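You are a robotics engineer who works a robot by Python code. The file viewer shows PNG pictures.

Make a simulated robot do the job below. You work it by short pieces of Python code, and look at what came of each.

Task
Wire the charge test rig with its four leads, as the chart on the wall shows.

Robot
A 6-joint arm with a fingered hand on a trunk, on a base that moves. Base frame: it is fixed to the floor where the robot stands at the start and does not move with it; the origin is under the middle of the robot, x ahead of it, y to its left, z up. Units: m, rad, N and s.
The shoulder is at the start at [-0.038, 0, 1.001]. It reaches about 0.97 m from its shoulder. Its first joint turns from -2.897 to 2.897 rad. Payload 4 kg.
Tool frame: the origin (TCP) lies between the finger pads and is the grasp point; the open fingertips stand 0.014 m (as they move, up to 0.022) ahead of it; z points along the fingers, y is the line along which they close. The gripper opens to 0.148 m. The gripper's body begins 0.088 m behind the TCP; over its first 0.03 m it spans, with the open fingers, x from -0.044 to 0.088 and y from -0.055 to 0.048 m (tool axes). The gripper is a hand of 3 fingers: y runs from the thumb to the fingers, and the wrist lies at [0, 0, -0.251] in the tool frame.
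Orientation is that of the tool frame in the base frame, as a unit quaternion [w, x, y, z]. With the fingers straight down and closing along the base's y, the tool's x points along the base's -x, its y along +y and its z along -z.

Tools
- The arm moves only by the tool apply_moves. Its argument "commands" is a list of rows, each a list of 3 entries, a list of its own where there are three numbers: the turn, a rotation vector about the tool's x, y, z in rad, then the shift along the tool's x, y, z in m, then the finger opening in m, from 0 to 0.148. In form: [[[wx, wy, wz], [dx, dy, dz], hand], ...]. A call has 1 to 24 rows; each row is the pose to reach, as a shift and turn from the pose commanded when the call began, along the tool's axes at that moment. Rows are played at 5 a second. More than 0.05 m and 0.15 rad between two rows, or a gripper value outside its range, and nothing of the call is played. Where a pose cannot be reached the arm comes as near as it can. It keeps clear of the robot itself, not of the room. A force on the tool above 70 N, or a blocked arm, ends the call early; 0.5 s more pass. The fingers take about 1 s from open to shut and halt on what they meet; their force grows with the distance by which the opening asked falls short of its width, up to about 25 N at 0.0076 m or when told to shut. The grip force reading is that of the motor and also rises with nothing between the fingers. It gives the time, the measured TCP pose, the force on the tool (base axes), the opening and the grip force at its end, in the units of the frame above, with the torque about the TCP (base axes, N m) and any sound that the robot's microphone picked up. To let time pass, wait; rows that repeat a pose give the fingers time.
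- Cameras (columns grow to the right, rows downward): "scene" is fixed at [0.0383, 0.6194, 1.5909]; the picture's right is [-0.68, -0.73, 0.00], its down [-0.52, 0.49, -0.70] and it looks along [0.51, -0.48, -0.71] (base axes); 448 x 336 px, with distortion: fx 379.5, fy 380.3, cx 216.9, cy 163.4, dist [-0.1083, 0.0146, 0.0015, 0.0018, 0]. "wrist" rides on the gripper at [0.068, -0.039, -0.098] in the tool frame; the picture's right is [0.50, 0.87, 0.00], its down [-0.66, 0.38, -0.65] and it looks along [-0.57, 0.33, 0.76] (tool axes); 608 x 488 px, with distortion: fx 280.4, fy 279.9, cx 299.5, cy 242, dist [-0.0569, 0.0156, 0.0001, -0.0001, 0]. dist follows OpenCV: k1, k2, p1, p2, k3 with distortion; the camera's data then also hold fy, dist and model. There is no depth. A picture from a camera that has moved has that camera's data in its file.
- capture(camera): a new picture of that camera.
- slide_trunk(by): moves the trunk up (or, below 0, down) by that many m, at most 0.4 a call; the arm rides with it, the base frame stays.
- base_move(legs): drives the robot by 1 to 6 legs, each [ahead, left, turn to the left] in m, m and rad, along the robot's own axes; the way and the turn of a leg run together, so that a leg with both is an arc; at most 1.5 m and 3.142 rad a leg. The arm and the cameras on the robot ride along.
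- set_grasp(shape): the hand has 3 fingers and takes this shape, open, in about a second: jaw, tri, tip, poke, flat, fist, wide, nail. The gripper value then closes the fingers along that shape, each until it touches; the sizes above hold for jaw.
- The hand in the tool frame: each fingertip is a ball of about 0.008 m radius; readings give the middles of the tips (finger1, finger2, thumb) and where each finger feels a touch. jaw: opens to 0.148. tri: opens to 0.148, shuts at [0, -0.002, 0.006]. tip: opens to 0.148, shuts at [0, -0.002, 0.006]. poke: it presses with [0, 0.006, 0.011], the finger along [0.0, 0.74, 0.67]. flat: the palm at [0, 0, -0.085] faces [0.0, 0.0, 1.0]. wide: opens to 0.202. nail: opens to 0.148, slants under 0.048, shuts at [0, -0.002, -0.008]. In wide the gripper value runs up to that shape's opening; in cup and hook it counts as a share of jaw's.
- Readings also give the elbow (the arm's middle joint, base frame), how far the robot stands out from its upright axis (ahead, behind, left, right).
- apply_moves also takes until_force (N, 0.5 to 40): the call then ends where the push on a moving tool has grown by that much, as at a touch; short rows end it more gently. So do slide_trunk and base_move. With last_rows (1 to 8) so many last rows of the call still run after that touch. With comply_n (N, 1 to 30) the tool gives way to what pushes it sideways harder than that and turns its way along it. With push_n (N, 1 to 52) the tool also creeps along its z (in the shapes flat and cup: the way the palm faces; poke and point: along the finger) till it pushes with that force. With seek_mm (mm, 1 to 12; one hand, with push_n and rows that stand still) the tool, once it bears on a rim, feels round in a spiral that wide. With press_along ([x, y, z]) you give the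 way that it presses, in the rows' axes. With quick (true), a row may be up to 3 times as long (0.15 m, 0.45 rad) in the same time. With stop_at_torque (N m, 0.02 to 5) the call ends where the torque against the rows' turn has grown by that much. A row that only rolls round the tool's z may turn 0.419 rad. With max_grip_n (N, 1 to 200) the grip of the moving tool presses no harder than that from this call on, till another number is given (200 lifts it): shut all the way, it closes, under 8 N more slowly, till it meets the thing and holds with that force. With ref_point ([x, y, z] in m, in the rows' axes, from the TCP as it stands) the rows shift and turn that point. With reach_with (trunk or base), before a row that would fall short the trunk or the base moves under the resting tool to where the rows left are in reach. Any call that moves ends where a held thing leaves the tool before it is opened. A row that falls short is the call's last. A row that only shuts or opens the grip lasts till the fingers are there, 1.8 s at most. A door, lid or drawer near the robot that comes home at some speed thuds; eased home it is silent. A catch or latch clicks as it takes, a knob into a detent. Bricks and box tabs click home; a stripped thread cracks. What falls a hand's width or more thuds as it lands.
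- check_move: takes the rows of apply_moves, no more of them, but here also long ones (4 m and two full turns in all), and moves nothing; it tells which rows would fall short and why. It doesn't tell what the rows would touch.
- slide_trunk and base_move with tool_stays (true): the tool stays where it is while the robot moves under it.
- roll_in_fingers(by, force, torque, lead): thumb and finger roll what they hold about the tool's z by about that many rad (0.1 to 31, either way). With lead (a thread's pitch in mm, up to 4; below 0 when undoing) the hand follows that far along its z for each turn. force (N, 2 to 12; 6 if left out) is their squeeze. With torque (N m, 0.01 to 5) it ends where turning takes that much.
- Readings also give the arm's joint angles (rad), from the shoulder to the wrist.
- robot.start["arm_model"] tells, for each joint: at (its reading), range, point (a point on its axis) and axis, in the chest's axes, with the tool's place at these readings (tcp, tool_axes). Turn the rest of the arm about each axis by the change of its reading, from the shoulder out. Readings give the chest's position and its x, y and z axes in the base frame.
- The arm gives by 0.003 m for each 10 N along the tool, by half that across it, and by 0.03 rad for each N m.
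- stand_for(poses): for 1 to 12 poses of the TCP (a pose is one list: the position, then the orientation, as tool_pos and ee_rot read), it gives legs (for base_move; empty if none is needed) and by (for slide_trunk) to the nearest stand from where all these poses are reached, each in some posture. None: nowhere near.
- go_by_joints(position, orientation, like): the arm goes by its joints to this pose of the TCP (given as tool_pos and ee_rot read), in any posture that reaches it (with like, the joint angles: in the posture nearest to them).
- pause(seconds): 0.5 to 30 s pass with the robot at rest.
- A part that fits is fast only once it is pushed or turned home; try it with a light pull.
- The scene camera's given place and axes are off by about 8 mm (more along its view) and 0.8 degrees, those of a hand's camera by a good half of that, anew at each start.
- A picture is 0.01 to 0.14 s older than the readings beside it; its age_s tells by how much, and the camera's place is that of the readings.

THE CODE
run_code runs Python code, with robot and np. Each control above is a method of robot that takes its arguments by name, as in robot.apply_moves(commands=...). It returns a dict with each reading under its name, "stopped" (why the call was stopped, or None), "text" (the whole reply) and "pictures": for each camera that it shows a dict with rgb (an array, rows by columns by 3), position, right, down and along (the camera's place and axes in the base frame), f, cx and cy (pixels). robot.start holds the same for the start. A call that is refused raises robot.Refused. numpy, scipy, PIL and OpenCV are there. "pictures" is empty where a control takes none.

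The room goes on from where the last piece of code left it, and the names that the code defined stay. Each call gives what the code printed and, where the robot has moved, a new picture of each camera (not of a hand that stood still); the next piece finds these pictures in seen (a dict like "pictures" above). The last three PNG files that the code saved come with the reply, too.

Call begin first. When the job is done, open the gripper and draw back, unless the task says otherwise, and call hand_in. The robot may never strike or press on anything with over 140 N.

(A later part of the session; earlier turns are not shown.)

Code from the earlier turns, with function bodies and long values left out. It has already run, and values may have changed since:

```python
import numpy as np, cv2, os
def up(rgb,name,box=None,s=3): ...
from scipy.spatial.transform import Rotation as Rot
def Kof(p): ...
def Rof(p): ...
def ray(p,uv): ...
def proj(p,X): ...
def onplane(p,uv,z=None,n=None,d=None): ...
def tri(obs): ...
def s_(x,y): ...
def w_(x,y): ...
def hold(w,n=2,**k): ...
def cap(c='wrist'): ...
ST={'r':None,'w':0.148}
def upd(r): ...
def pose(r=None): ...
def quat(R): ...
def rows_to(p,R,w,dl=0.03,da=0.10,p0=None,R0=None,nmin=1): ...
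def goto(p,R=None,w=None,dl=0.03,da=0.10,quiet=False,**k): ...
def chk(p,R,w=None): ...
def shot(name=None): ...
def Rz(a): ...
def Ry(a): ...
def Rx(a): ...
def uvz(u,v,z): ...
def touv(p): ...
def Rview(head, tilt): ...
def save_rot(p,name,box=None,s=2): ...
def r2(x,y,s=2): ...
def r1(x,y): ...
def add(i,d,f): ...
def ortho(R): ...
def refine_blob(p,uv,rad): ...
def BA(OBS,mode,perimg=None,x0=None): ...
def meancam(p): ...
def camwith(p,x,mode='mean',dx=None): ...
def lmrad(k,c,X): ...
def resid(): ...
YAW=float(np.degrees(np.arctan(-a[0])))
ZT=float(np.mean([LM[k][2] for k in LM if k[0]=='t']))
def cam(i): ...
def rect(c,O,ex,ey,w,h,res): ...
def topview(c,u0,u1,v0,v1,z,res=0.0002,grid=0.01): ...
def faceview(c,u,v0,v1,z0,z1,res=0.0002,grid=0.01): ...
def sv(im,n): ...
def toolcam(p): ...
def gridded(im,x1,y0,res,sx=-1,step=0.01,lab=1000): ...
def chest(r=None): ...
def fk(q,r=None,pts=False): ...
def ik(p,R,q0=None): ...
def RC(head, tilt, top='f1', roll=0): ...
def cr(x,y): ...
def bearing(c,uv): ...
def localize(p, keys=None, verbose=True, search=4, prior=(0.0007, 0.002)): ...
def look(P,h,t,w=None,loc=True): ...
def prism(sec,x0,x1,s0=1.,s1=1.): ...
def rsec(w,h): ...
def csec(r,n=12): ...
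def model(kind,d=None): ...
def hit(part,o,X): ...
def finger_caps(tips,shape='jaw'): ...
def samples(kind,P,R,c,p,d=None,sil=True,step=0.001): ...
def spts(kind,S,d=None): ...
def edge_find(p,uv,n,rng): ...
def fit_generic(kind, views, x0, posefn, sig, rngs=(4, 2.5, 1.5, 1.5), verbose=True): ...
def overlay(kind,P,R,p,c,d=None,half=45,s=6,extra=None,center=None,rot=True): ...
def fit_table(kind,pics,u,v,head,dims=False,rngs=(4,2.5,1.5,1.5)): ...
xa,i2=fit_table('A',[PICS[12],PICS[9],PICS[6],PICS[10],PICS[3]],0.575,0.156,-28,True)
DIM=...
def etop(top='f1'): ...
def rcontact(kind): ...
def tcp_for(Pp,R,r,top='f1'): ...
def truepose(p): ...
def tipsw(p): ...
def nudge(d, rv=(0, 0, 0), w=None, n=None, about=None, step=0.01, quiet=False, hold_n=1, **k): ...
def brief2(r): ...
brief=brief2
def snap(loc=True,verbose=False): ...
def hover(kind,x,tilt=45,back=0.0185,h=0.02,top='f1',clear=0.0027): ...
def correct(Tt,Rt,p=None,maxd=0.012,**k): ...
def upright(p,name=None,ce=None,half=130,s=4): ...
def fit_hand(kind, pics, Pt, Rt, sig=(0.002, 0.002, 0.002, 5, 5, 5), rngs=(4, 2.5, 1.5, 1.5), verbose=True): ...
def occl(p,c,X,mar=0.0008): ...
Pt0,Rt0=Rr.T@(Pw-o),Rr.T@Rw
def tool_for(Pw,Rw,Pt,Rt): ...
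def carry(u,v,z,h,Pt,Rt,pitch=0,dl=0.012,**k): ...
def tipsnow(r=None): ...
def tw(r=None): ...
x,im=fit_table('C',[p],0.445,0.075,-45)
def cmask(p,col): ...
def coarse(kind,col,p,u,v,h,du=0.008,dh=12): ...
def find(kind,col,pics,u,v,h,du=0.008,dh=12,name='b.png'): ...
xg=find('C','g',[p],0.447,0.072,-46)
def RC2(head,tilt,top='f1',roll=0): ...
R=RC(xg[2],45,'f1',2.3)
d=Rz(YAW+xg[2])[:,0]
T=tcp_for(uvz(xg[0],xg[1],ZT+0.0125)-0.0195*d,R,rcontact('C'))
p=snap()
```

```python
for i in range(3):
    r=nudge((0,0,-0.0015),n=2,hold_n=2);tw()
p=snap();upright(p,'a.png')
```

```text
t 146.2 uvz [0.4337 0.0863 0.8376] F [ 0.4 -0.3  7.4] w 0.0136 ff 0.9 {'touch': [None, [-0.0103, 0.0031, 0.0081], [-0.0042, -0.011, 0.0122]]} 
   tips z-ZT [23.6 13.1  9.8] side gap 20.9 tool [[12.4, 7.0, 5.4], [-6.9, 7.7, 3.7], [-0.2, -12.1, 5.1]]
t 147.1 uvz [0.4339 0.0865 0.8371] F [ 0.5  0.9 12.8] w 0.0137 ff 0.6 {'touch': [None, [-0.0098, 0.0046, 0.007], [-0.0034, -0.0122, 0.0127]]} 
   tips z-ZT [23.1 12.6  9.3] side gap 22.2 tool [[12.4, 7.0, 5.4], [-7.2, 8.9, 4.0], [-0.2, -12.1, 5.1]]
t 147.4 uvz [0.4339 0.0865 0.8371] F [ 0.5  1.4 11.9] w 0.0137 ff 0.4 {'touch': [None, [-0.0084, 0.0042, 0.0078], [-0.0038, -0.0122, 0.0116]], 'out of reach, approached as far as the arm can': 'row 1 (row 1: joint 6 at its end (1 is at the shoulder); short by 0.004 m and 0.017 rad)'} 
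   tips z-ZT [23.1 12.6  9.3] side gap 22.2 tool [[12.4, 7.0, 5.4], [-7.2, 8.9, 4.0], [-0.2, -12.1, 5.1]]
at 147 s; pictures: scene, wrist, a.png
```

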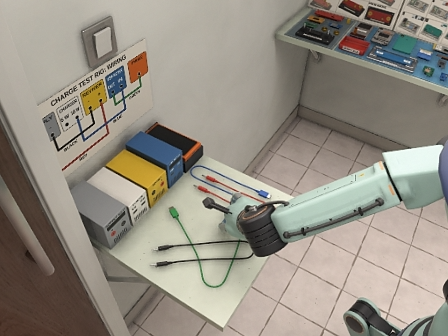

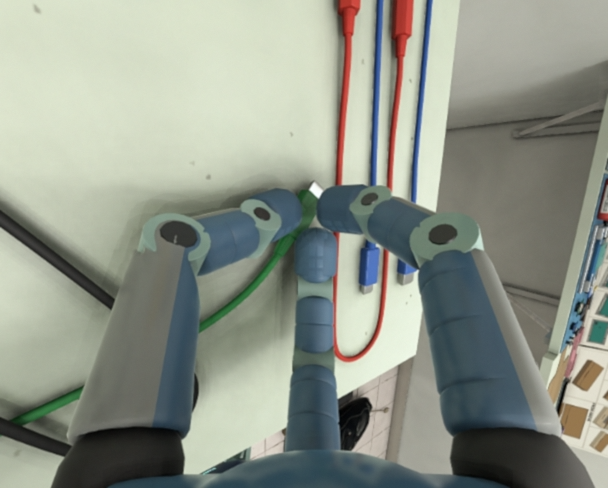

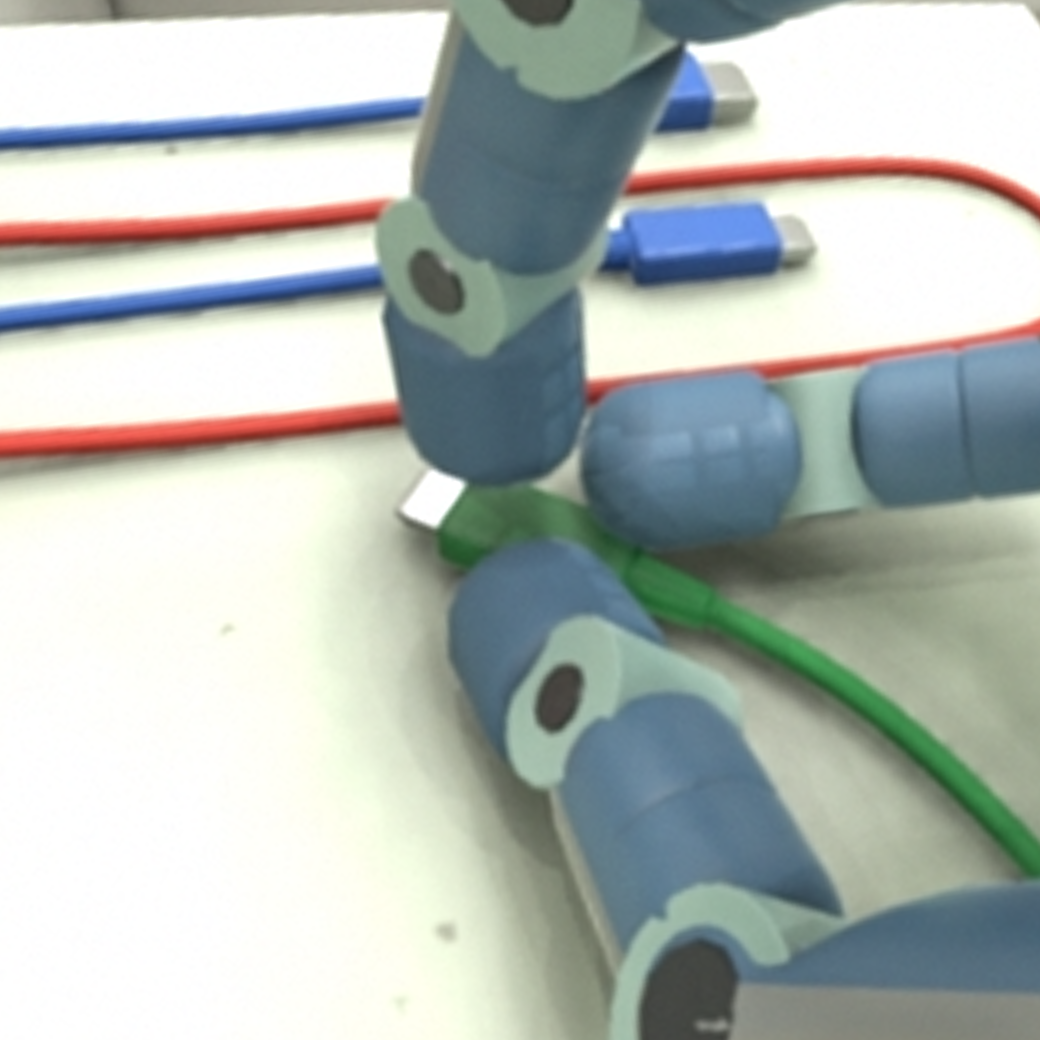

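```python
r=nudge((0,0,0.004),n=3,hold_n=1)
r=nudge((0,0,0),w=0.024,n=1,hold_n=4);tw()
r=nudge((0,0,0.07),hold_n=1)
def roll_to(R):
    # turn about the tool axis by the way that the last joint allows
    q0=np.array(ST['r']['joint angles']);p0,R0=pose()
    a=Rot.from_matrix(R0.T@R).as_rotvec()[2]
    if q0[6]+a>2.95: a-=2*np.pi
    if q0[6]+a<-2.95: a+=2*np.pi
    n=int(np.ceil(abs(a)/0.25));r=upd(robot.apply_moves(commands=[[[0,0,a*i/n],[0,0,0],ST['w']] for i in range(1,n+1)]));brief(r);print(r['joint angles'])
goto(uvz(0.44,0.09,0.96))
roll_to(pose()[1]@Rz(120))
p=snap();upright(p,'a.png',half=200,s=2.5)
```

```text
t 148.3 uvz [0.4346 0.0852 0.8381] F [-0.8  1.2  3.7] w 0.0135 ff 0.5 {'touch': [None, [-0.0103, 0.0024, 0.0082], [-0.0032, -0.0107, 0.0107]]} 
t 150.8 uvz [0.4339 0.0846 0.8408] F [-0.2 -0.8  2.8] w 0.0243 ff 0.1 {'touch': [None, [-0.0171, 0.0056, 0.0149], [-0.0057, -0.0209, 0.0156]]} 
   tips z-ZT [30.   8.9 10.8] side gap 34.7 tool [[17.4, 10.0, 6.6], [-17.0, 10.4, 6.6], [0.7, -19.4, 5.6]]
t 152.7 uvz [0.4376 0.0856 0.9061] F [-0.9  0.2 -0.7] w 0.0237 ff 0.0 {} 
t 153.6 uvz [0.4378 0.0891 0.9603] F [ 0.4 -1.1 -0.4] w 0.0237 ff 0.1 {} 
t 157.4 uvz [0.4383 0.0893 0.9591] F [0.1 0.2 0.5] w 0.0237 ff 0.0 {} 
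[-0.744, 0.08, 0.0, 1.609, -0.988, 1.194, -1.492]
Traceback (most recent call last):
  File "code31", line 14, in <module>
    p=snap();upright(p,'a.png',half=200,s=2.5)
             ~~~~~~~^^^^^^^^^^^^^^^^^^^^^^^^^^
  File "code22", line 11, in upright
    im=cv2.warpAffine(p['rgb'],M,(2*half*s,2*half*s),flags=cv2.INTER_CUBIC)
cv2.error: OpenCV(4.12.0) :-1: error: (-5:Bad argument) in function 'warpAffine'
> Overload resolution failed:
>  - Can't parse 'dsize'. Sequence item with index 0 has a wrong type
>  - Can't parse 'dsize'. Sequence item with index 0 has a wrong type
at 157 s; pictures: scene, wrist
```

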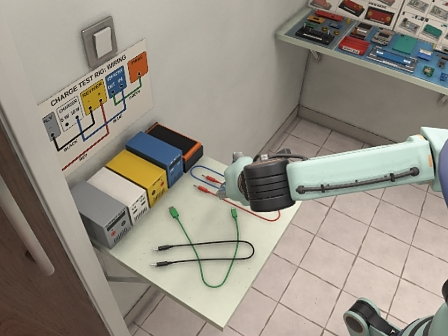

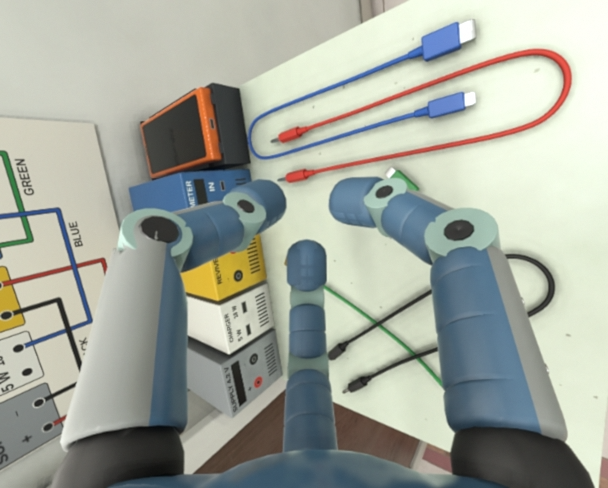

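```python
def upright(p,name=None,ce=None,half=130,s=4):
    c=cam(p);o,R=truepose(p);X=o+R@np.array([0,0,0.015]) if ce is None else ce
    a=proj(c,X);b=proj(c,X+np.array([0,0,0.001]));ang=np.degrees(np.arctan2(-(b-a)[1],(b-a)[0]))
    M=cv2.getRotationMatrix2D(tuple(map(float,a)),90-ang,s);M[:,2]+=np.array([half*s,half*s])-a
    im=cv2.warpAffine(p['rgb'],M,(int(2*half*s),int(2*half*s)),flags=cv2.INTER_CUBIC)
    if name: sv(im,name)
    return im
def safe_goto(T,R,w=None,**k):
    c=chk(T,R,w)['text'].split('\n')[0]
    if 'every row' not in c: raise RuntimeError(c)
    r=goto(T,R,w,**k)
    if r['stopped']: raise RuntimeError(r['stopped'])
    return r
def settle(n=2): return nudge((0,0,0),n=1,hold_n=n,quiet=True)
def gpose(kind,x,tilt,top,back,roll=0,hc=0.009):
    R=RC(x[2],tilt,top,roll);d=Rz(YAW+x[2])[:,0]
    return tcp_for(uvz(x[0],x[1],ZT+hc)-back*d,R,rcontact(kind),top),R
def approach(kind,col,x,tilt=45,top='th',back=0.0195,roll=0,clear=0.002,wopen=0.04,du=0.008):
    T,R=gpose(kind,x,tilt,top,back,roll);o,_=pose()
    if np.linalg.norm((o-T)[:2])>0.02 and o[2]>T[2]+0.03: safe_goto(T+[0,0,0.05],R,wopen,quiet=True)
    safe_goto(T+[0,0,0.022],R,wopen,quiet=True,dl=0.015);settle(4);p=snap()
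    x=find(kind,col,[p],*x[:3],du=du);T,R=gpose(kind,x,tilt,top,back,roll)
    w=2*(rcontact(kind)+clear/0.866-0.008)
    ST['g']=dict(kind=kind,col=col,x=np.array(x[:3]),R=R,T=T,tilt=tilt,back=back,top=top,w=w)
    correct(T+[0,0,0.013],R,p,maxd=0.025,w=w,quiet=True);settle(2)
    correct(T+[0,0,0.009],R,quiet=True);p=snap();print('left',np.round(touv(truepose(p)[0]-T)*1000,1),ST['r']['joint angles']);tw()
    return p
def touch_down(F=4):
    r=nudge((0,0,-0.016),step=0.001,until_force=F,hold_n=0,quiet=True);r=settle();brief(r);tw();return r
p=approach('C','g',xg)
touch_down();p=snap();upright(p,'a.png')
```

```text
fit n 106 rms 0.25 x [  0.4494   0.0691 -47.5192] sd [0.0001 0.0001 0.2484]
corr mm [  2.5  -0.4 -11.4] deg [-0.   0.3 -0.2]
corr mm [-1.3  0.2 -3.5] deg [ 0.2 -0.1 -0.2]
left [-0.8  0.9  8.3] [-0.703, 0.188, 0.0, 1.799, -1.127, 1.044, -1.23]
   tips z-ZT [15.9 16.7 35.3] side gap 29.7 tool [[14.7, 8.9, 6.3], [-15.1, 7.7, 6.3], [-0.6, -18.2, 5.9]]
t 166.6 uvz [0.4357 0.0856 0.8384] F [ 1.  -0.1  3.4] w 0.0191 ff 0.2 {'touch': [[0.0114, 0.0109, 0.0139], [-0.0118, 0.012, 0.0146], None], 'stopped in row 13': "the force on the tool changed by as much as was asked; the commanded pose now lies on the row's line, as far along as the tool got"} STOP:stopped in row 13: the force on the tool changed by as much as was asked; the commanded pose now lies on the row's line, as far along as the tool got
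t 167.4 uvz [0.4358 0.0853 0.8387] F [ 0.8 -1.   3.7] w 0.0193 ff 0.0 {'touch': [[0.0118, 0.0122, 0.0153], [-0.0126, 0.0124, 0.015], None]} 
   tips z-ZT [ 9.   8.7 27.3] side gap 29.7 tool [[14.6, 7.2, 6.4], [-15.1, 7.7, 6.3], [-0.6, -18.2, 5.9]]
at 167 s; pictures: scene, wrist, b.png, a.png
```

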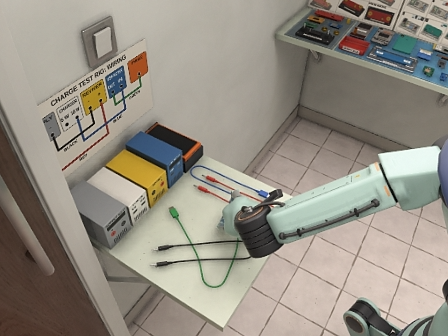

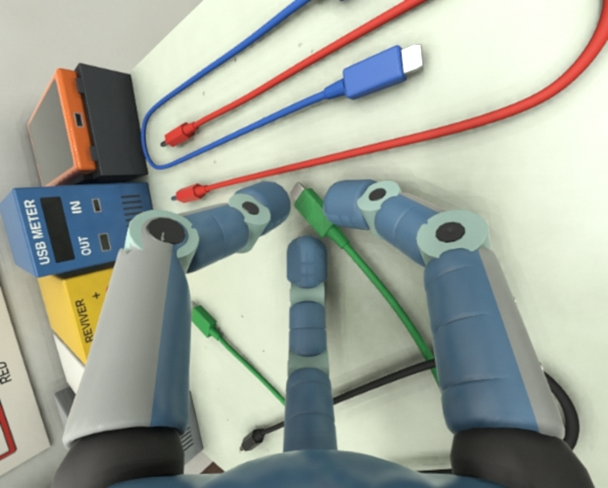

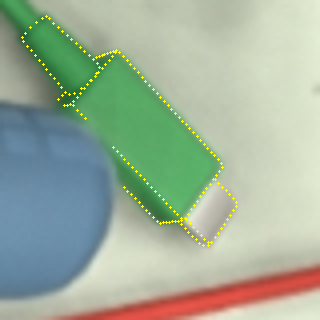

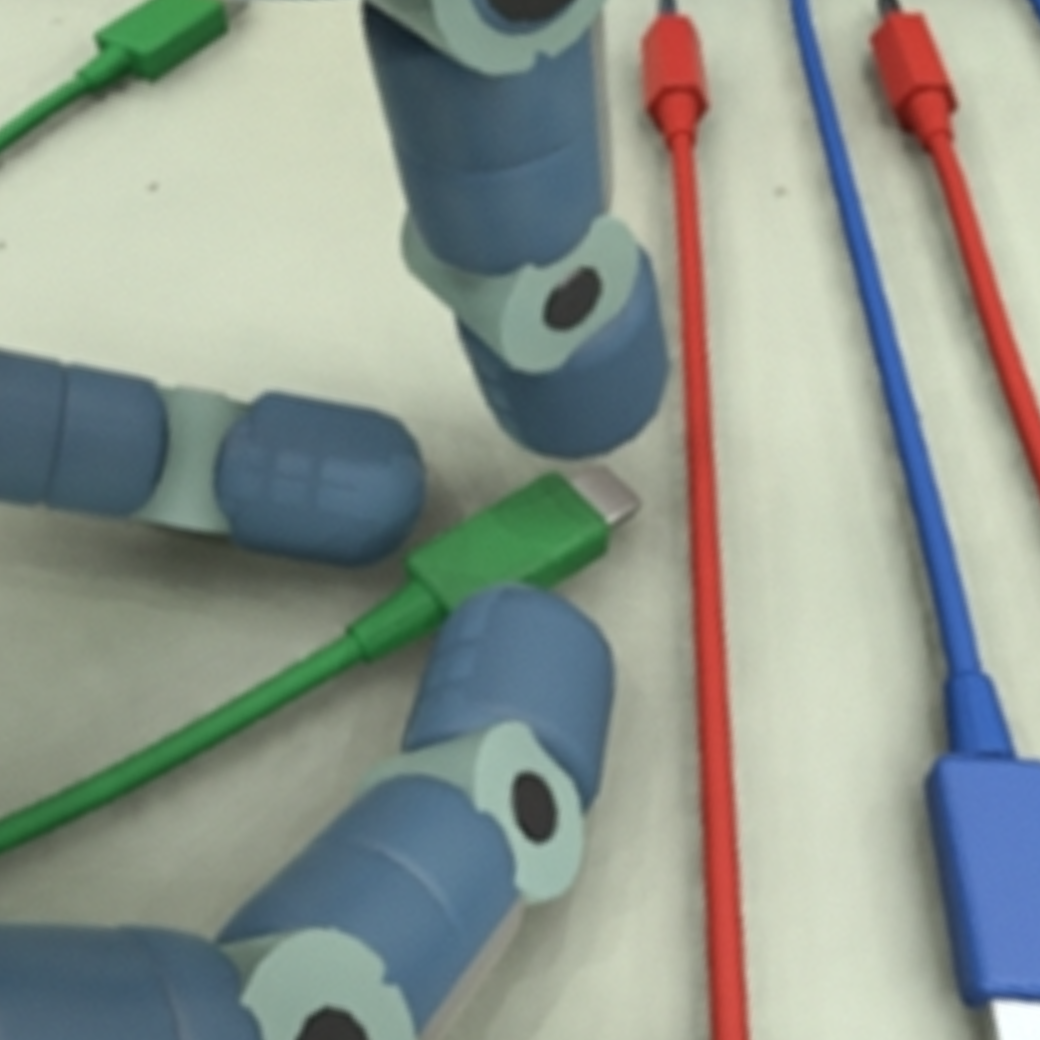

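```python
ims=[]
for w,dz in [(0.016,-0.001),(0.0125,-0.001),(0.009,0)]:
    r=nudge((0,0,dz),w=w,n=2,hold_n=3);tw();p=snap();ims.append(upright(p,half=70,s=3.6))
sv(np.hstack(ims),'a.png')
```

```text
t 168.8 uvz [0.4357 0.0846 0.8383] F [-0.2 -0.5  3.4] w 0.0147 ff 0.0 {'touch': [[0.0092, 0.0106, 0.0148], [-0.0105, 0.0109, 0.0152], None]} 
   tips z-ZT [ 9.4  9.1 26. ] side gap 26.9 tool [[14.4, 6.7, 5.8], [-13.1, 7.1, 5.8], [-0.1, -16.5, 5.6]]
t 170.3 uvz [0.4356 0.0832 0.8388] F [ 0.4 -0.4  3.2] w 0.0105 ff 0.0 {'touch': [[0.0082, 0.0095, 0.0122], [-0.0082, 0.0089, 0.0117], None]} 
   tips z-ZT [10.5 10.6 24. ] side gap 23.8 tool [[12.0, 5.7, 6.0], [-13.3, 5.7, 5.8], [-0.1, -14.1, 6.6]]
t 171.8 uvz [0.4355 0.0831 0.8386] F [-0.3  0.   3.5] w 0.0079 ff 0.0 {'touch': [[0.006, 0.0078, 0.0102], [-0.0056, 0.0075, 0.0091], None]} 
   tips z-ZT [ 9.6 10.7 22.3] side gap 20.8 tool [[12.4, 6.1, 6.5], [-12.2, 6.1, 4.9], [-0.5, -11.1, 5.8]]
at 172 s; pictures: scene, wrist, a.png
```

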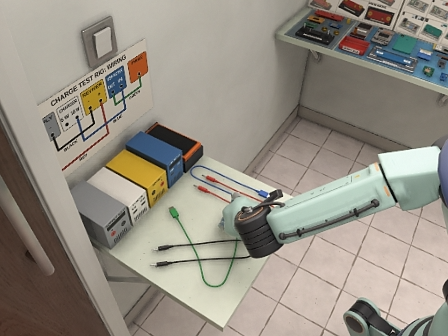

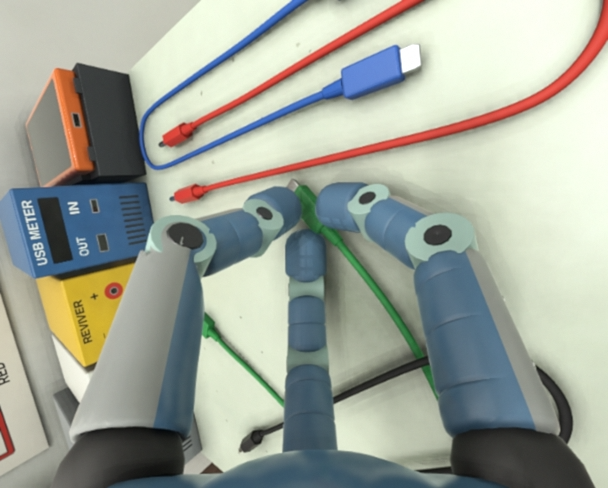

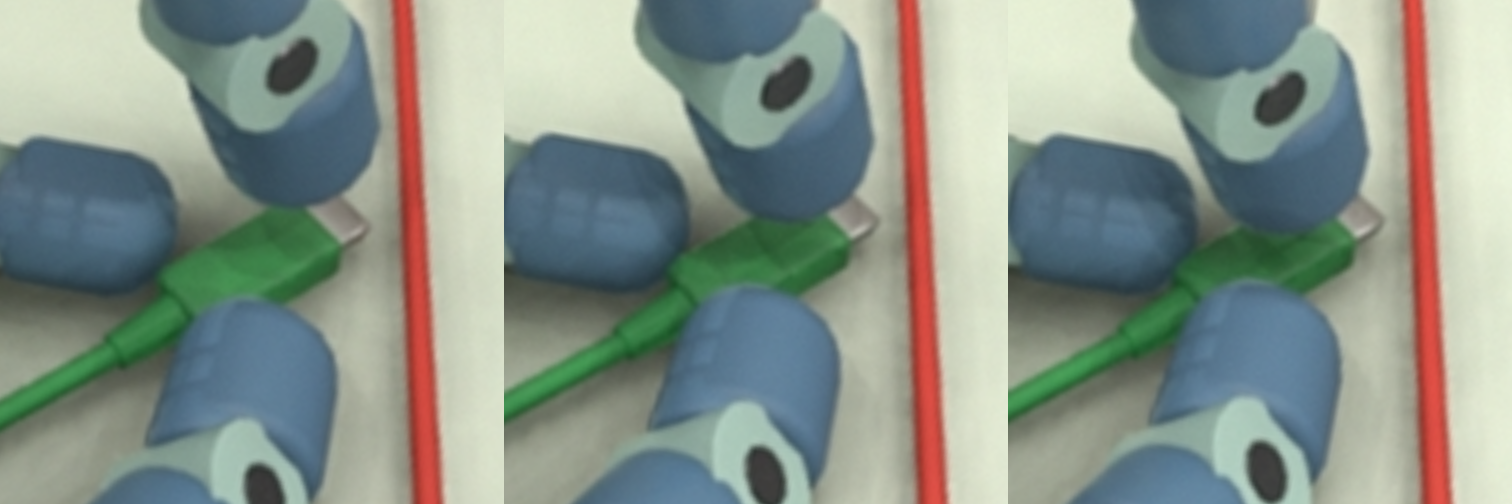

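```python
def tw(r=None):
    t=tipsnow(r);print('   tips z-ZT',np.round((t[:,2]-ZT)*1000,1),'f1-f2 gap',round(np.linalg.norm(t[0]-t[1])*1000,1),'tool',np.round(np.array((r or ST['r'])['fingertips'])*1000,1).tolist())
ims=[]
for w,dz in [(0.0055,-0.001),(0.002,-0.0005)]:
    r=nudge((0,0,dz),w=w,n=2,hold_n=3);tw();p=snap();ims.append(upright(p,half=70,s=4.5))
sv(np.hstack(ims),'a.png')
```

```text
t 173.3 uvz [0.4355 0.0847 0.8354] F [-0.3  0.5  4.4] w 0.0054 ff 0.0 {'touch': [[0.0073, 0.0059, 0.0106], [-0.008, 0.0056, 0.0092], None]} 
   tips z-ZT [ 6.6  7.9 19.2] f1-f2 gap 23.9 tool [[11.3, 5.6, 6.8], [-12.5, 3.7, 6.8], [1.1, -11.5, 6.0]]
t 175.3 uvz [0.435  0.085  0.8359] F [-0.9  0.9  4.3] w 0.0001 ff 24.9 {'stopped in row 5': 'the held thing left the tool; the commanded pose is now the measured one'} STOP:stopped in row 5: the held thing left the tool; the commanded pose is now the measured one
   tips z-ZT [ 9.8 10.1 15.9] f1-f2 gap 19.9 tool [[10.4, 1.4, 7.1], [-9.5, 1.4, 6.7], [-0.2, -5.0, 4.9]]
at 175 s; pictures: scene, wrist, a.png
```

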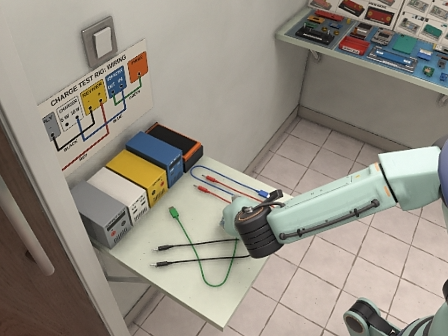

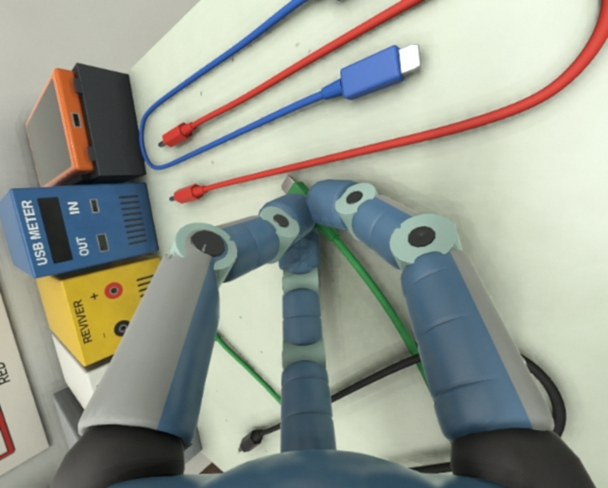

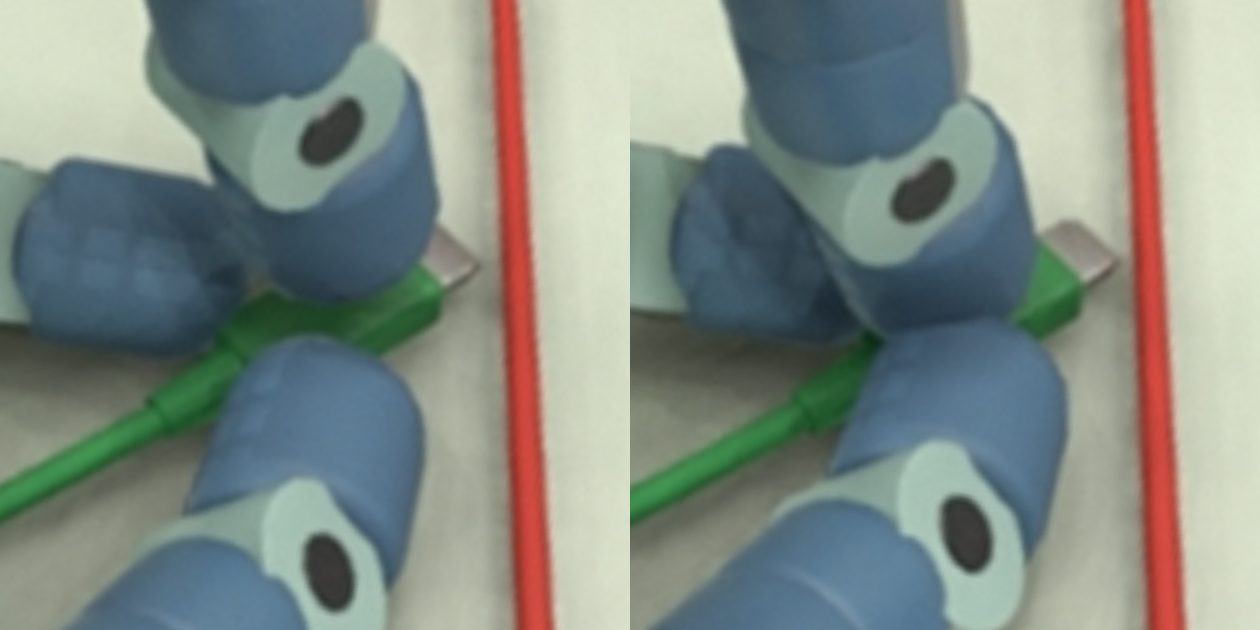

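```python
print(ST['r']['text'])
r=nudge((0,0,0.008),step=0.002,hold_n=3);tw()
p=snap();upright(p,'a.png')
```

```text
t: 175.3
tool_pos: [0.4018, 0.1872, 0.8359]
ee_rot: [0.181, -0.438, 0.813, -0.338]
wrist_force: [-0.5, 1.2, 3.3]
mean force: [-1.08, 0.67, 4.28]
moment: [0.0, 0.02, 0.04]
gripper_width: 0.0001
finger_force: 24.9
shape: jaw
fingertips: [[0.0104, 0.0014, 0.0071], [-0.0095, 0.0014, 0.0067], [-0.0002, -0.005, 0.0049]]
joint angles: [-0.7, 0.201, 0.0, 1.813, -1.143, 1.028, -1.204]
elbow: [0.0405, 0.0708, 1.1833]
joints allow a turn about the tool's z of: [4.189, -1.745]
trunk travel left (down, up): [-0.012, 0.305]
robot x, y, heading: [-0.1183, -0.0017, 0.002]
stands out: [0.543, 0.309, 0.344, 0.26]
chest position: [-0.1594, -0.0007, 0.8639]
chest axes: [[0.97, 0.0044, -0.2429], [-0.0046, 1.0, 0.0], [0.2429, 0.0011, 0.97]]
stopped in row 5: the held thing left the tool; the commanded pose is now the measured one
t 176.8 uvz [0.4361 0.0838 0.8452] F [-0.4  0.2 -0. ] w 0.0001 ff 25.5 {} 
   tips z-ZT [20.4 19.1 23.3] f1-f2 gap 18.1 tool [[8.5, 0.9, 5.8], [-9.5, 1.2, 7.2], [1.0, -0.6, 3.2]]
at 177 s; pictures: scene, wrist, a.png
```

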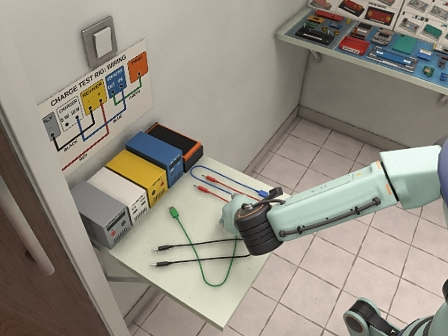

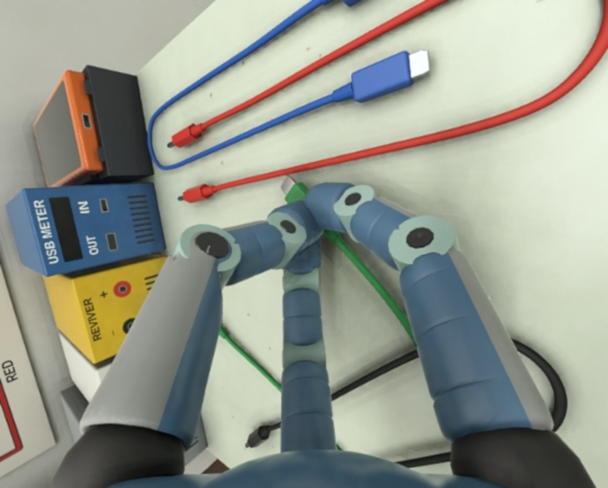

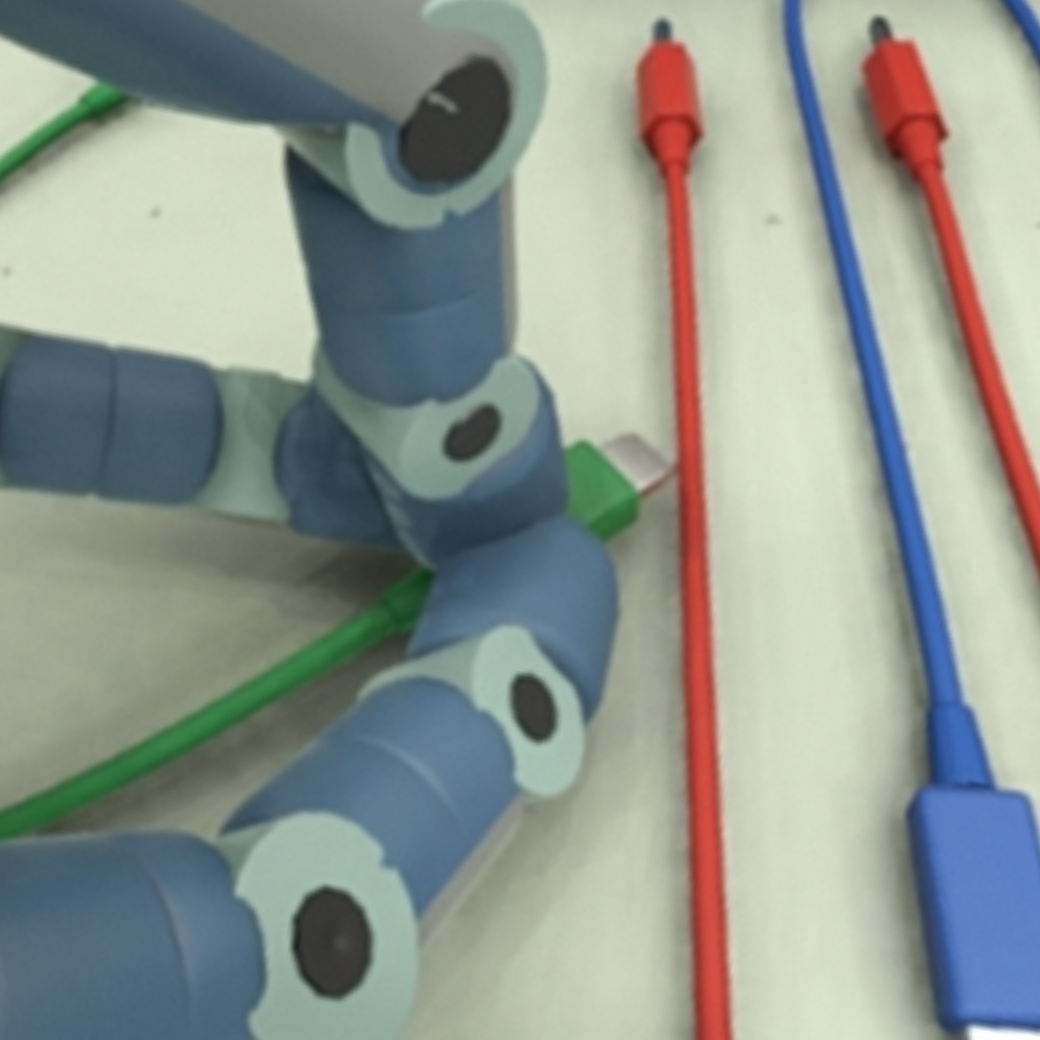

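```python
r=nudge((-0.002,0.002,-0.012),step=0.001,until_force=2,hold_n=0,quiet=True);tw()
r=nudge((0,0,0.001),w=0.022,n=2,hold_n=4);tw()
r=nudge((0,0,0.05),hold_n=1,quiet=True)
ST['w']=0.04;settle(3);p=snap();xgc=find('C','g',[p],0.452,0.066,-47,name='c.png')
p=approach('A','g',xa[:3],tilt=48,back=0.020,wopen=0.044)
touch_down();p=snap();upright(p,'a.png')
```

```text
t 179.1 uvz [0.4367 0.086  0.8373] F [-0.4 -1.1  1.1] w 0.0001 ff 25.1 {'stopped in row 9': "the force on the tool changed by as much as was asked; the commanded pose now lies on the row's line, as far along as the tool got"} STOP:stopped in row 9: the force on the tool changed by as much as was asked; the commanded pose now lies on the row's line, as far along as the tool got
   tips z-ZT [12.5 11.2 15.4] f1-f2 gap 18.1 tool [[8.5, 0.9, 5.8], [-9.5, 1.2, 7.2], [1.0, -0.6, 3.2]]
t 181.1 uvz [0.4371 0.0873 0.8401] F [0.3 0.2 2.2] w 0.0213 ff 0.0 {'touch': [[0.0134, 0.0116, 0.0151], [-0.0132, 0.0118, 0.0157], None]} 
   tips z-ZT [ 9.5  9.4 29.5] f1-f2 gap 32.4 tool [[16.8, 8.6, 6.3], [-15.6, 9.1, 5.9], [-0.1, -19.3, 5.9]]
fit n 65 rms 0.24 x [  0.454    0.0674 -49.3508] sd [0.0001 0.0001 0.3589]
fit n 142 rms 0.25 x [  0.5761   0.1551 -28.3395] sd [0.0001 0.0001 0.1939]
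corr mm [-1.7  3.2 -7.6] deg [-0.3 -0.1 -0.2]
corr mm [ 0.7 -0.9 -4.5] deg [0.1 0.1 0.2]
left [ 0.1 -0.3  9.3] [-0.7, 0.408, 0.0, 1.457, -1.171, 0.86, -1.529]
   tips z-ZT [19.  18.5 40.6] f1-f2 gap 34.0 tool [[17.6, 9.9, 5.2], [-16.4, 9.4, 6.7], [-0.3, -20.0, 6.3]]
t 193.8 uvz [0.5593 0.1652 0.8406] F [ 0.9 -0.9  3.7] w 0.0237 ff 0.0 {'touch': [[0.0182, 0.0152, 0.0116], [-0.0168, 0.0147, 0.0128], None], 'stopped in row 16': "the force on the tool changed by as much as was asked; the commanded pose now lies on the row's line, as far along as the tool got"} STOP:stopped in row 16: the force on the tool changed by as much as was asked; the commanded pose now lies on the row's line, as far along as the tool got
t 194.5 uvz [0.5593 0.1652 0.8408] F [ 0.7 -0.6  3.1] w 0.0246 ff 0.0 {'touch': [[0.0201, 0.0176, 0.0108], [-0.0169, 0.0152, 0.013], None]} 
   tips z-ZT [10.5  8.3 31.5] f1-f2 gap 34.0 tool [[16.7, 9.2, 5.1], [-17.2, 10.6, 6.7], [-0.3, -20.0, 6.3]]
few landmarks 2
at 195 s; pictures: scene, wrist, c.png, b.png, a.png
```

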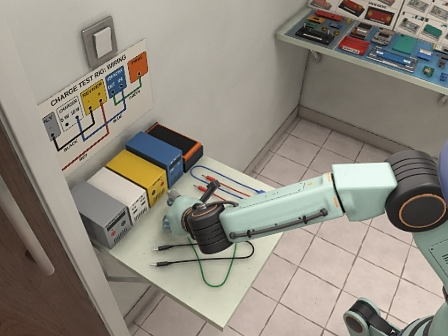

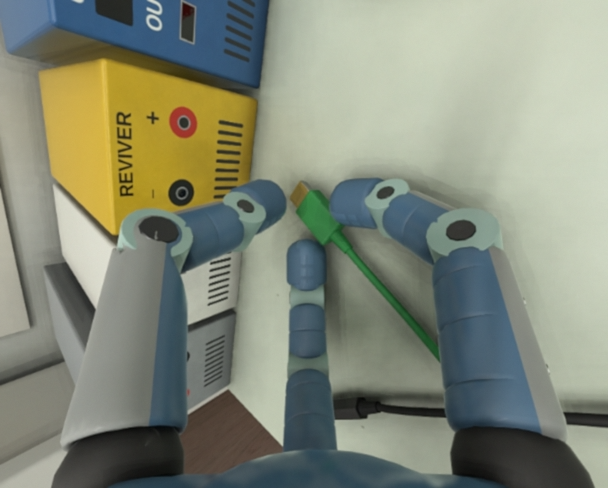

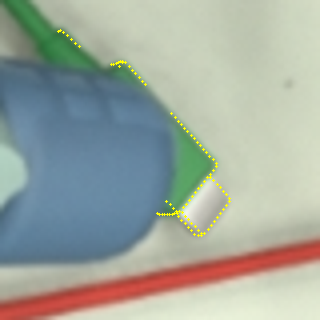

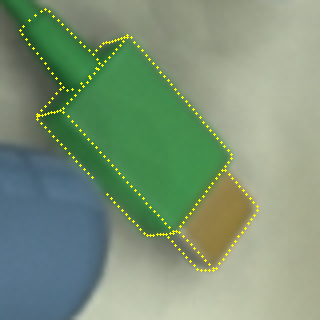

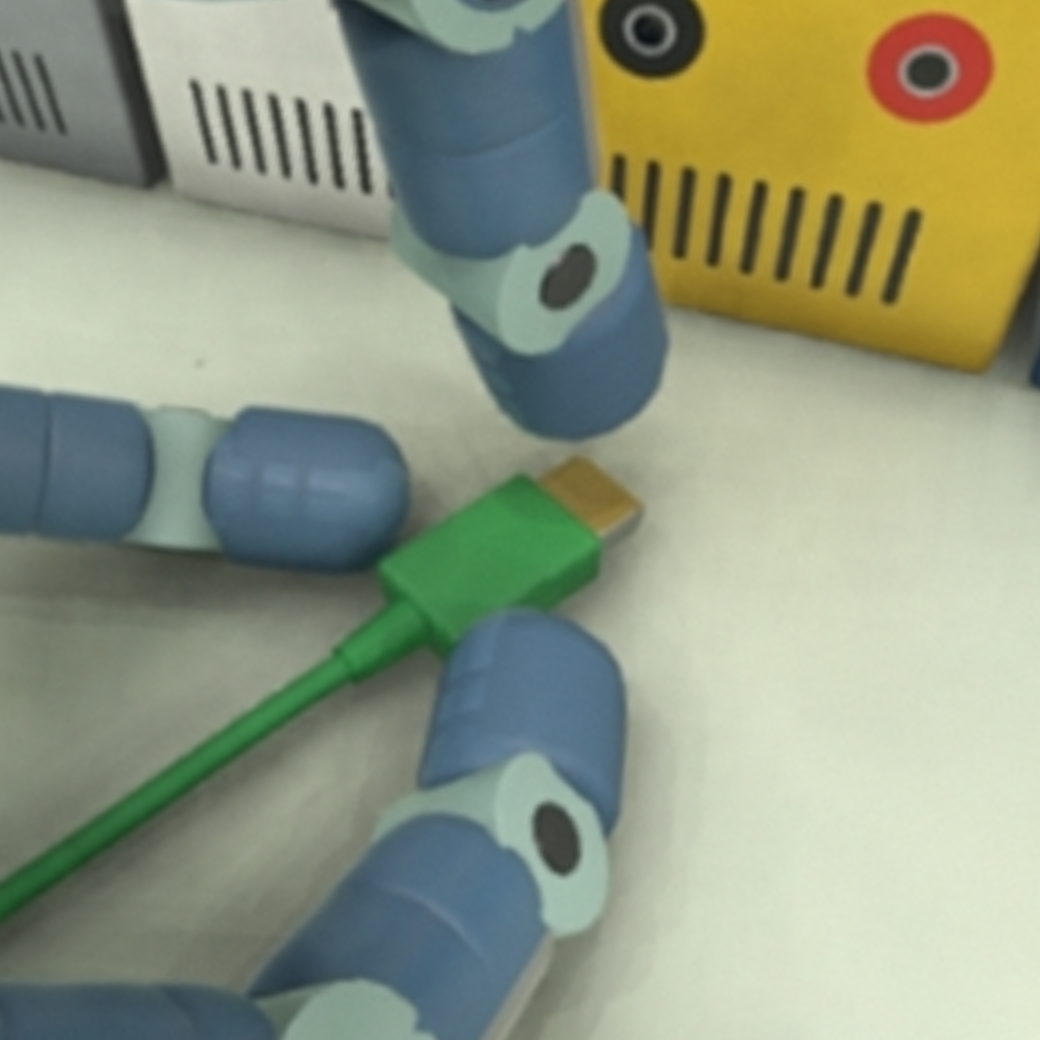

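```python
ims=[]
for w,dz in [(0.0205,-0.001),(0.017,-0.001),(0.0135,-0.0005),(0.010,-0.0005),(0.0065,0)]:
    r=nudge((0,0,dz),w=w,n=2,hold_n=3);tw();p=snap(loc=False);ims.append(upright(p,half=70,s=3.6))
sv(np.vstack([np.hstack(ims[:3]),np.hstack(ims[3:]+[ims[0]*0])]),'a.png')
```

```text
t 195.9 uvz [0.5594 0.1651 0.8409] F [ 0.1 -0.4  1.8] w 0.0203 ff 0.0 {'touch': [[0.0143, 0.0135, 0.0138], [-0.0153, 0.0147, 0.0134], None]} 
   tips z-ZT [10.1  9.7 31.1] f1-f2 gap 31.1 tool [[15.6, 9.4, 5.6], [-15.5, 9.3, 6.2], [-0.6, -18.8, 5.7]]
t 197.2 uvz [0.5599 0.1658 0.8391] F [ 0.5 -0.2  1.5] w 0.0174 ff 0.0 {'touch': [[0.0121, 0.0121, 0.0122], [-0.0108, 0.0114, 0.0115], None]} 
   tips z-ZT [ 9.3  9.2 27.5] f1-f2 gap 29.0 tool [[14.4, 7.4, 6.3], [-14.6, 8.0, 5.7], [0.4, -17.5, 6.9]]
t 198.6 uvz [0.5596 0.1658 0.8386] F [ 0.3 -0.3  1.8] w 0.0127 ff 0.1 {'touch': [[0.0092, 0.0087, 0.0088], [-0.0097, 0.0086, 0.0092], None]} 
   tips z-ZT [ 8.2  8.3 24.4] f1-f2 gap 28.2 tool [[14.4, 7.1, 7.5], [-13.8, 7.0, 7.5], [0.2, -13.8, 6.6]]
t 200.2 uvz [0.5601 0.1647 0.8386] F [ 0.3  0.1 -0.1] w 0.0115 ff 0.0 {'touch': [[0.0081, 0.0061, 0.0072], [-0.0087, 0.0059, 0.0073], None]} 
   tips z-ZT [11.1 11.1 24.1] f1-f2 gap 28.5 tool [[14.2, 4.8, 5.7], [-14.3, 4.9, 5.6], [0.4, -12.1, 5.1]]
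t 201.9 uvz [0.5598 0.1656 0.8371] F [-0.  -0.1  2.1] w 0.0069 ff 0.0 {'touch': [[0.0087, 0.0028, 0.0082], [-0.0069, 0.0045, 0.0076], None]} 
   tips z-ZT [12.8 13.  19.9] f1-f2 gap 23.4 tool [[11.8, 1.4, 4.8], [-11.6, 1.5, 4.3], [0.4, -6.4, 2.9]]
at 202 s; pictures: scene, wrist, a.png
```

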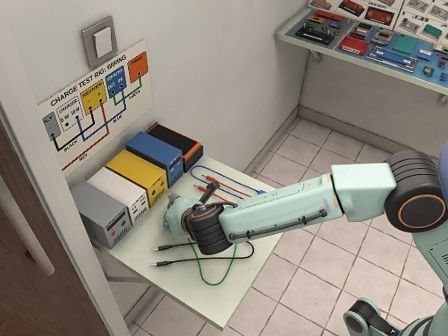

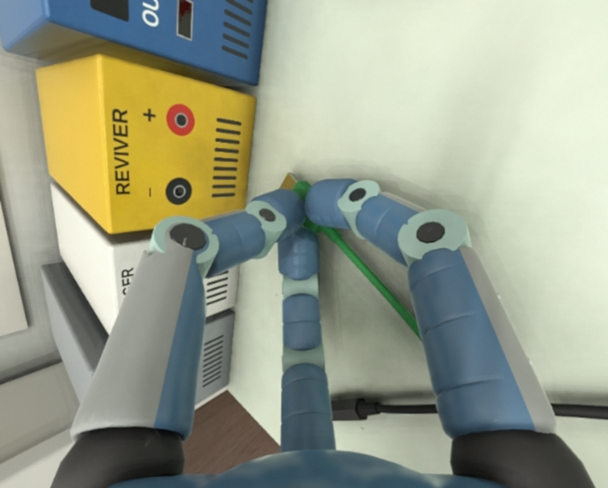

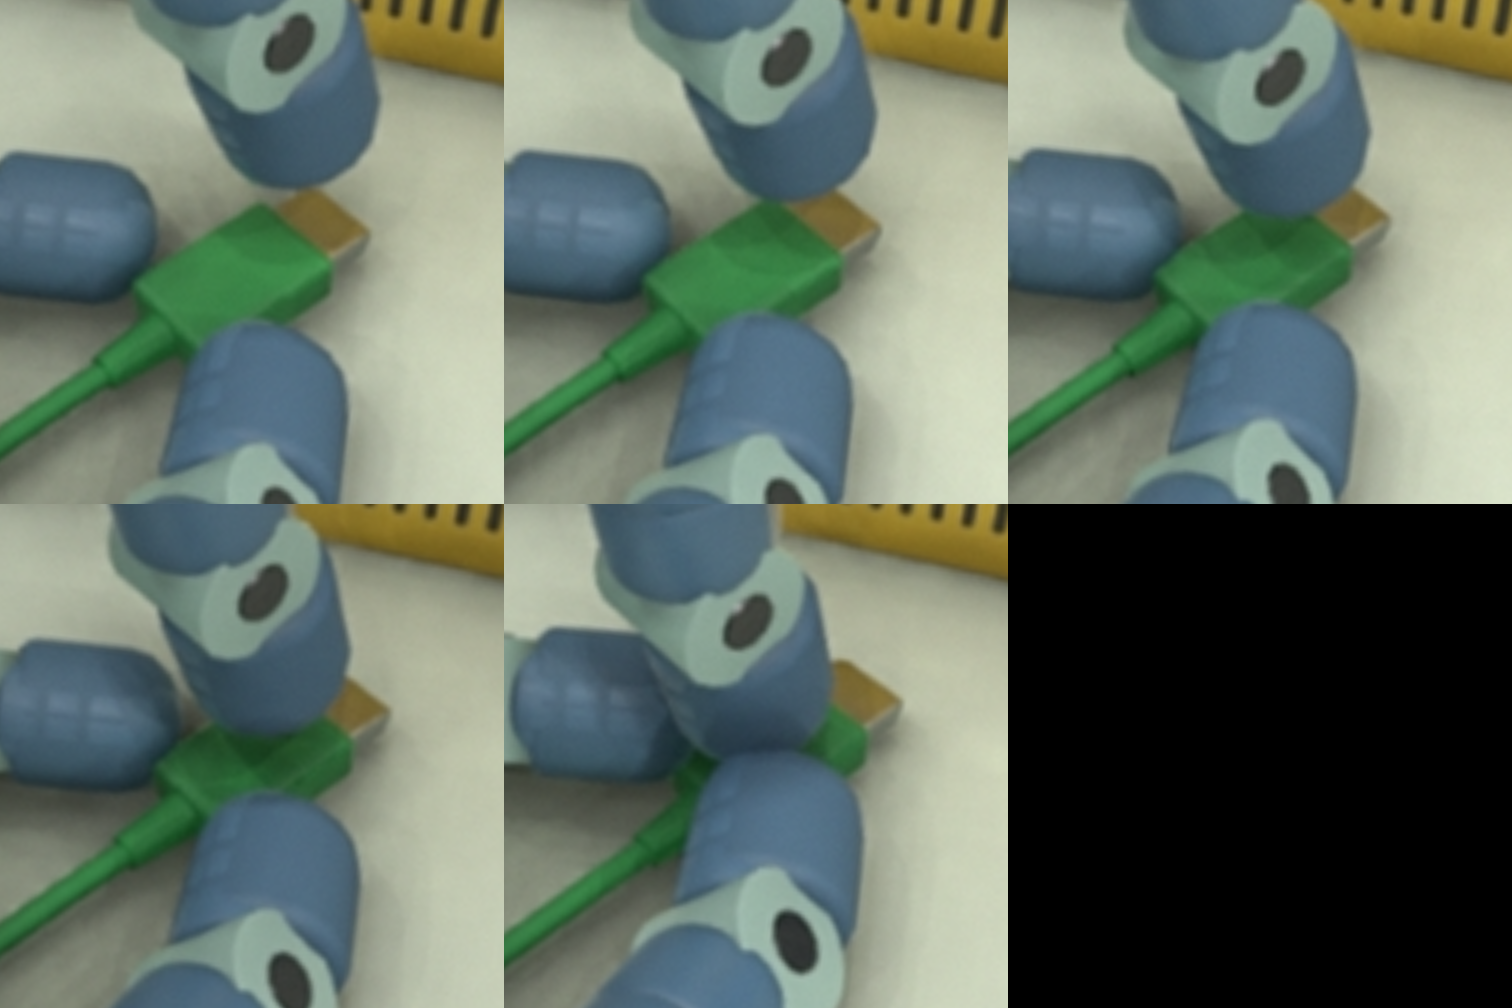

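```python
def hand_guess(p,kind,x,shift=0.0):
    o,Rr=truepose(p);Rw=Rz(YAW+x[2]);Pw=uvz(x[0],x[1],ZT+DIM[kind]['H']/2)+shift*Rw[:,0]
    return Rr.T@(Pw-o),Rr.T@Rw
def hview(kind,Pt,Rt,p,half=45,s=7,extra=None):
    im=overlay(kind,Pt,Rt,p,toolcam(p),None,half,s,rot=False,extra=extra)
    return np.rot90(im,-1 if ST['g']['top']=='th' else 1)
def report(Pt,Rt,p):
    o,R=truepose(p);Rw=Rz(YAW).T@R@Rt;e=Rot.from_matrix(Rw).as_euler('ZYX',degrees=True)
    print('plug front uvz',touv(o+R@Pt),'head/pitch(down+)/roll',np.round(e,1),'\n tips in plug frame mm',np.round((np.array(p['tips'])-Pt)@Rt*1000,1).tolist())
g=ST['g'];Pt0,Rt0=hand_guess(p,'A',g['x'],0.003)
Pt1,Rt1=fit_hand('A',[p],Pt0,Rt0,sig=(.003,.001,.001,3,3,3));i1=hview('A',Pt1,Rt1,p);report(Pt1,Rt1,p)
r=nudge((0,0,0.012),step=0.003,hold_n=3);tw();p=snap()
Pt,Rt=fit_hand('A',[p],Pt1,Rt1,sig=(.001,.001,.001,3,4,3));report(Pt,Rt,p)
sv(np.hstack([i1,hview('A',Pt,Rt,p)]),'a.png')
```

```text
fit n 73 rms 0.22 x [ 0.0029  0.0005 -0.0002 -0.0476  1.4757  0.1297] sd [0.0004 0.0004 0.0007 2.5554 1.236  0.9356]
plug front uvz [0.5816 0.1527 0.8231] head/pitch(down+)/roll [-28.2   1.5  -0. ] 
 tips in plug frame mm [[-22.3, -11.8, 9.7], [-22.8, 11.6, 10.0], [-18.7, -0.4, 16.9]]
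t 204.0 uvz [0.5596 0.1654 0.8482] F [-0.2 -0.   0. ] w 0.0062 ff 0.1 {'touch': [[0.0073, 0.0097, 0.0145], [-0.0082, 0.009, 0.0154], None]} 
   tips z-ZT [18.1 19.8 32.1] f1-f2 gap 23.5 tool [[11.4, 6.9, 7.3], [-12.0, 4.9, 6.9], [0.4, -11.0, 6.3]]
fit n 73 rms 0.19 x [ -0.0005  -0.0005  -0.0026   2.0021 -10.1099  -3.6665] sd [0.0003 0.0003 0.0005 1.8808 0.8175 0.6078]
plug front uvz [0.5814 0.1511 0.8323] head/pitch(down+)/roll [-32.1  -8.4   2. ] 
 tips in plug frame mm [[-21.5, -11.2, 8.3], [-21.8, 12.3, 9.2], [-9.1, 1.0, 20.1]]
at 204 s; pictures: scene, wrist, a.png
```

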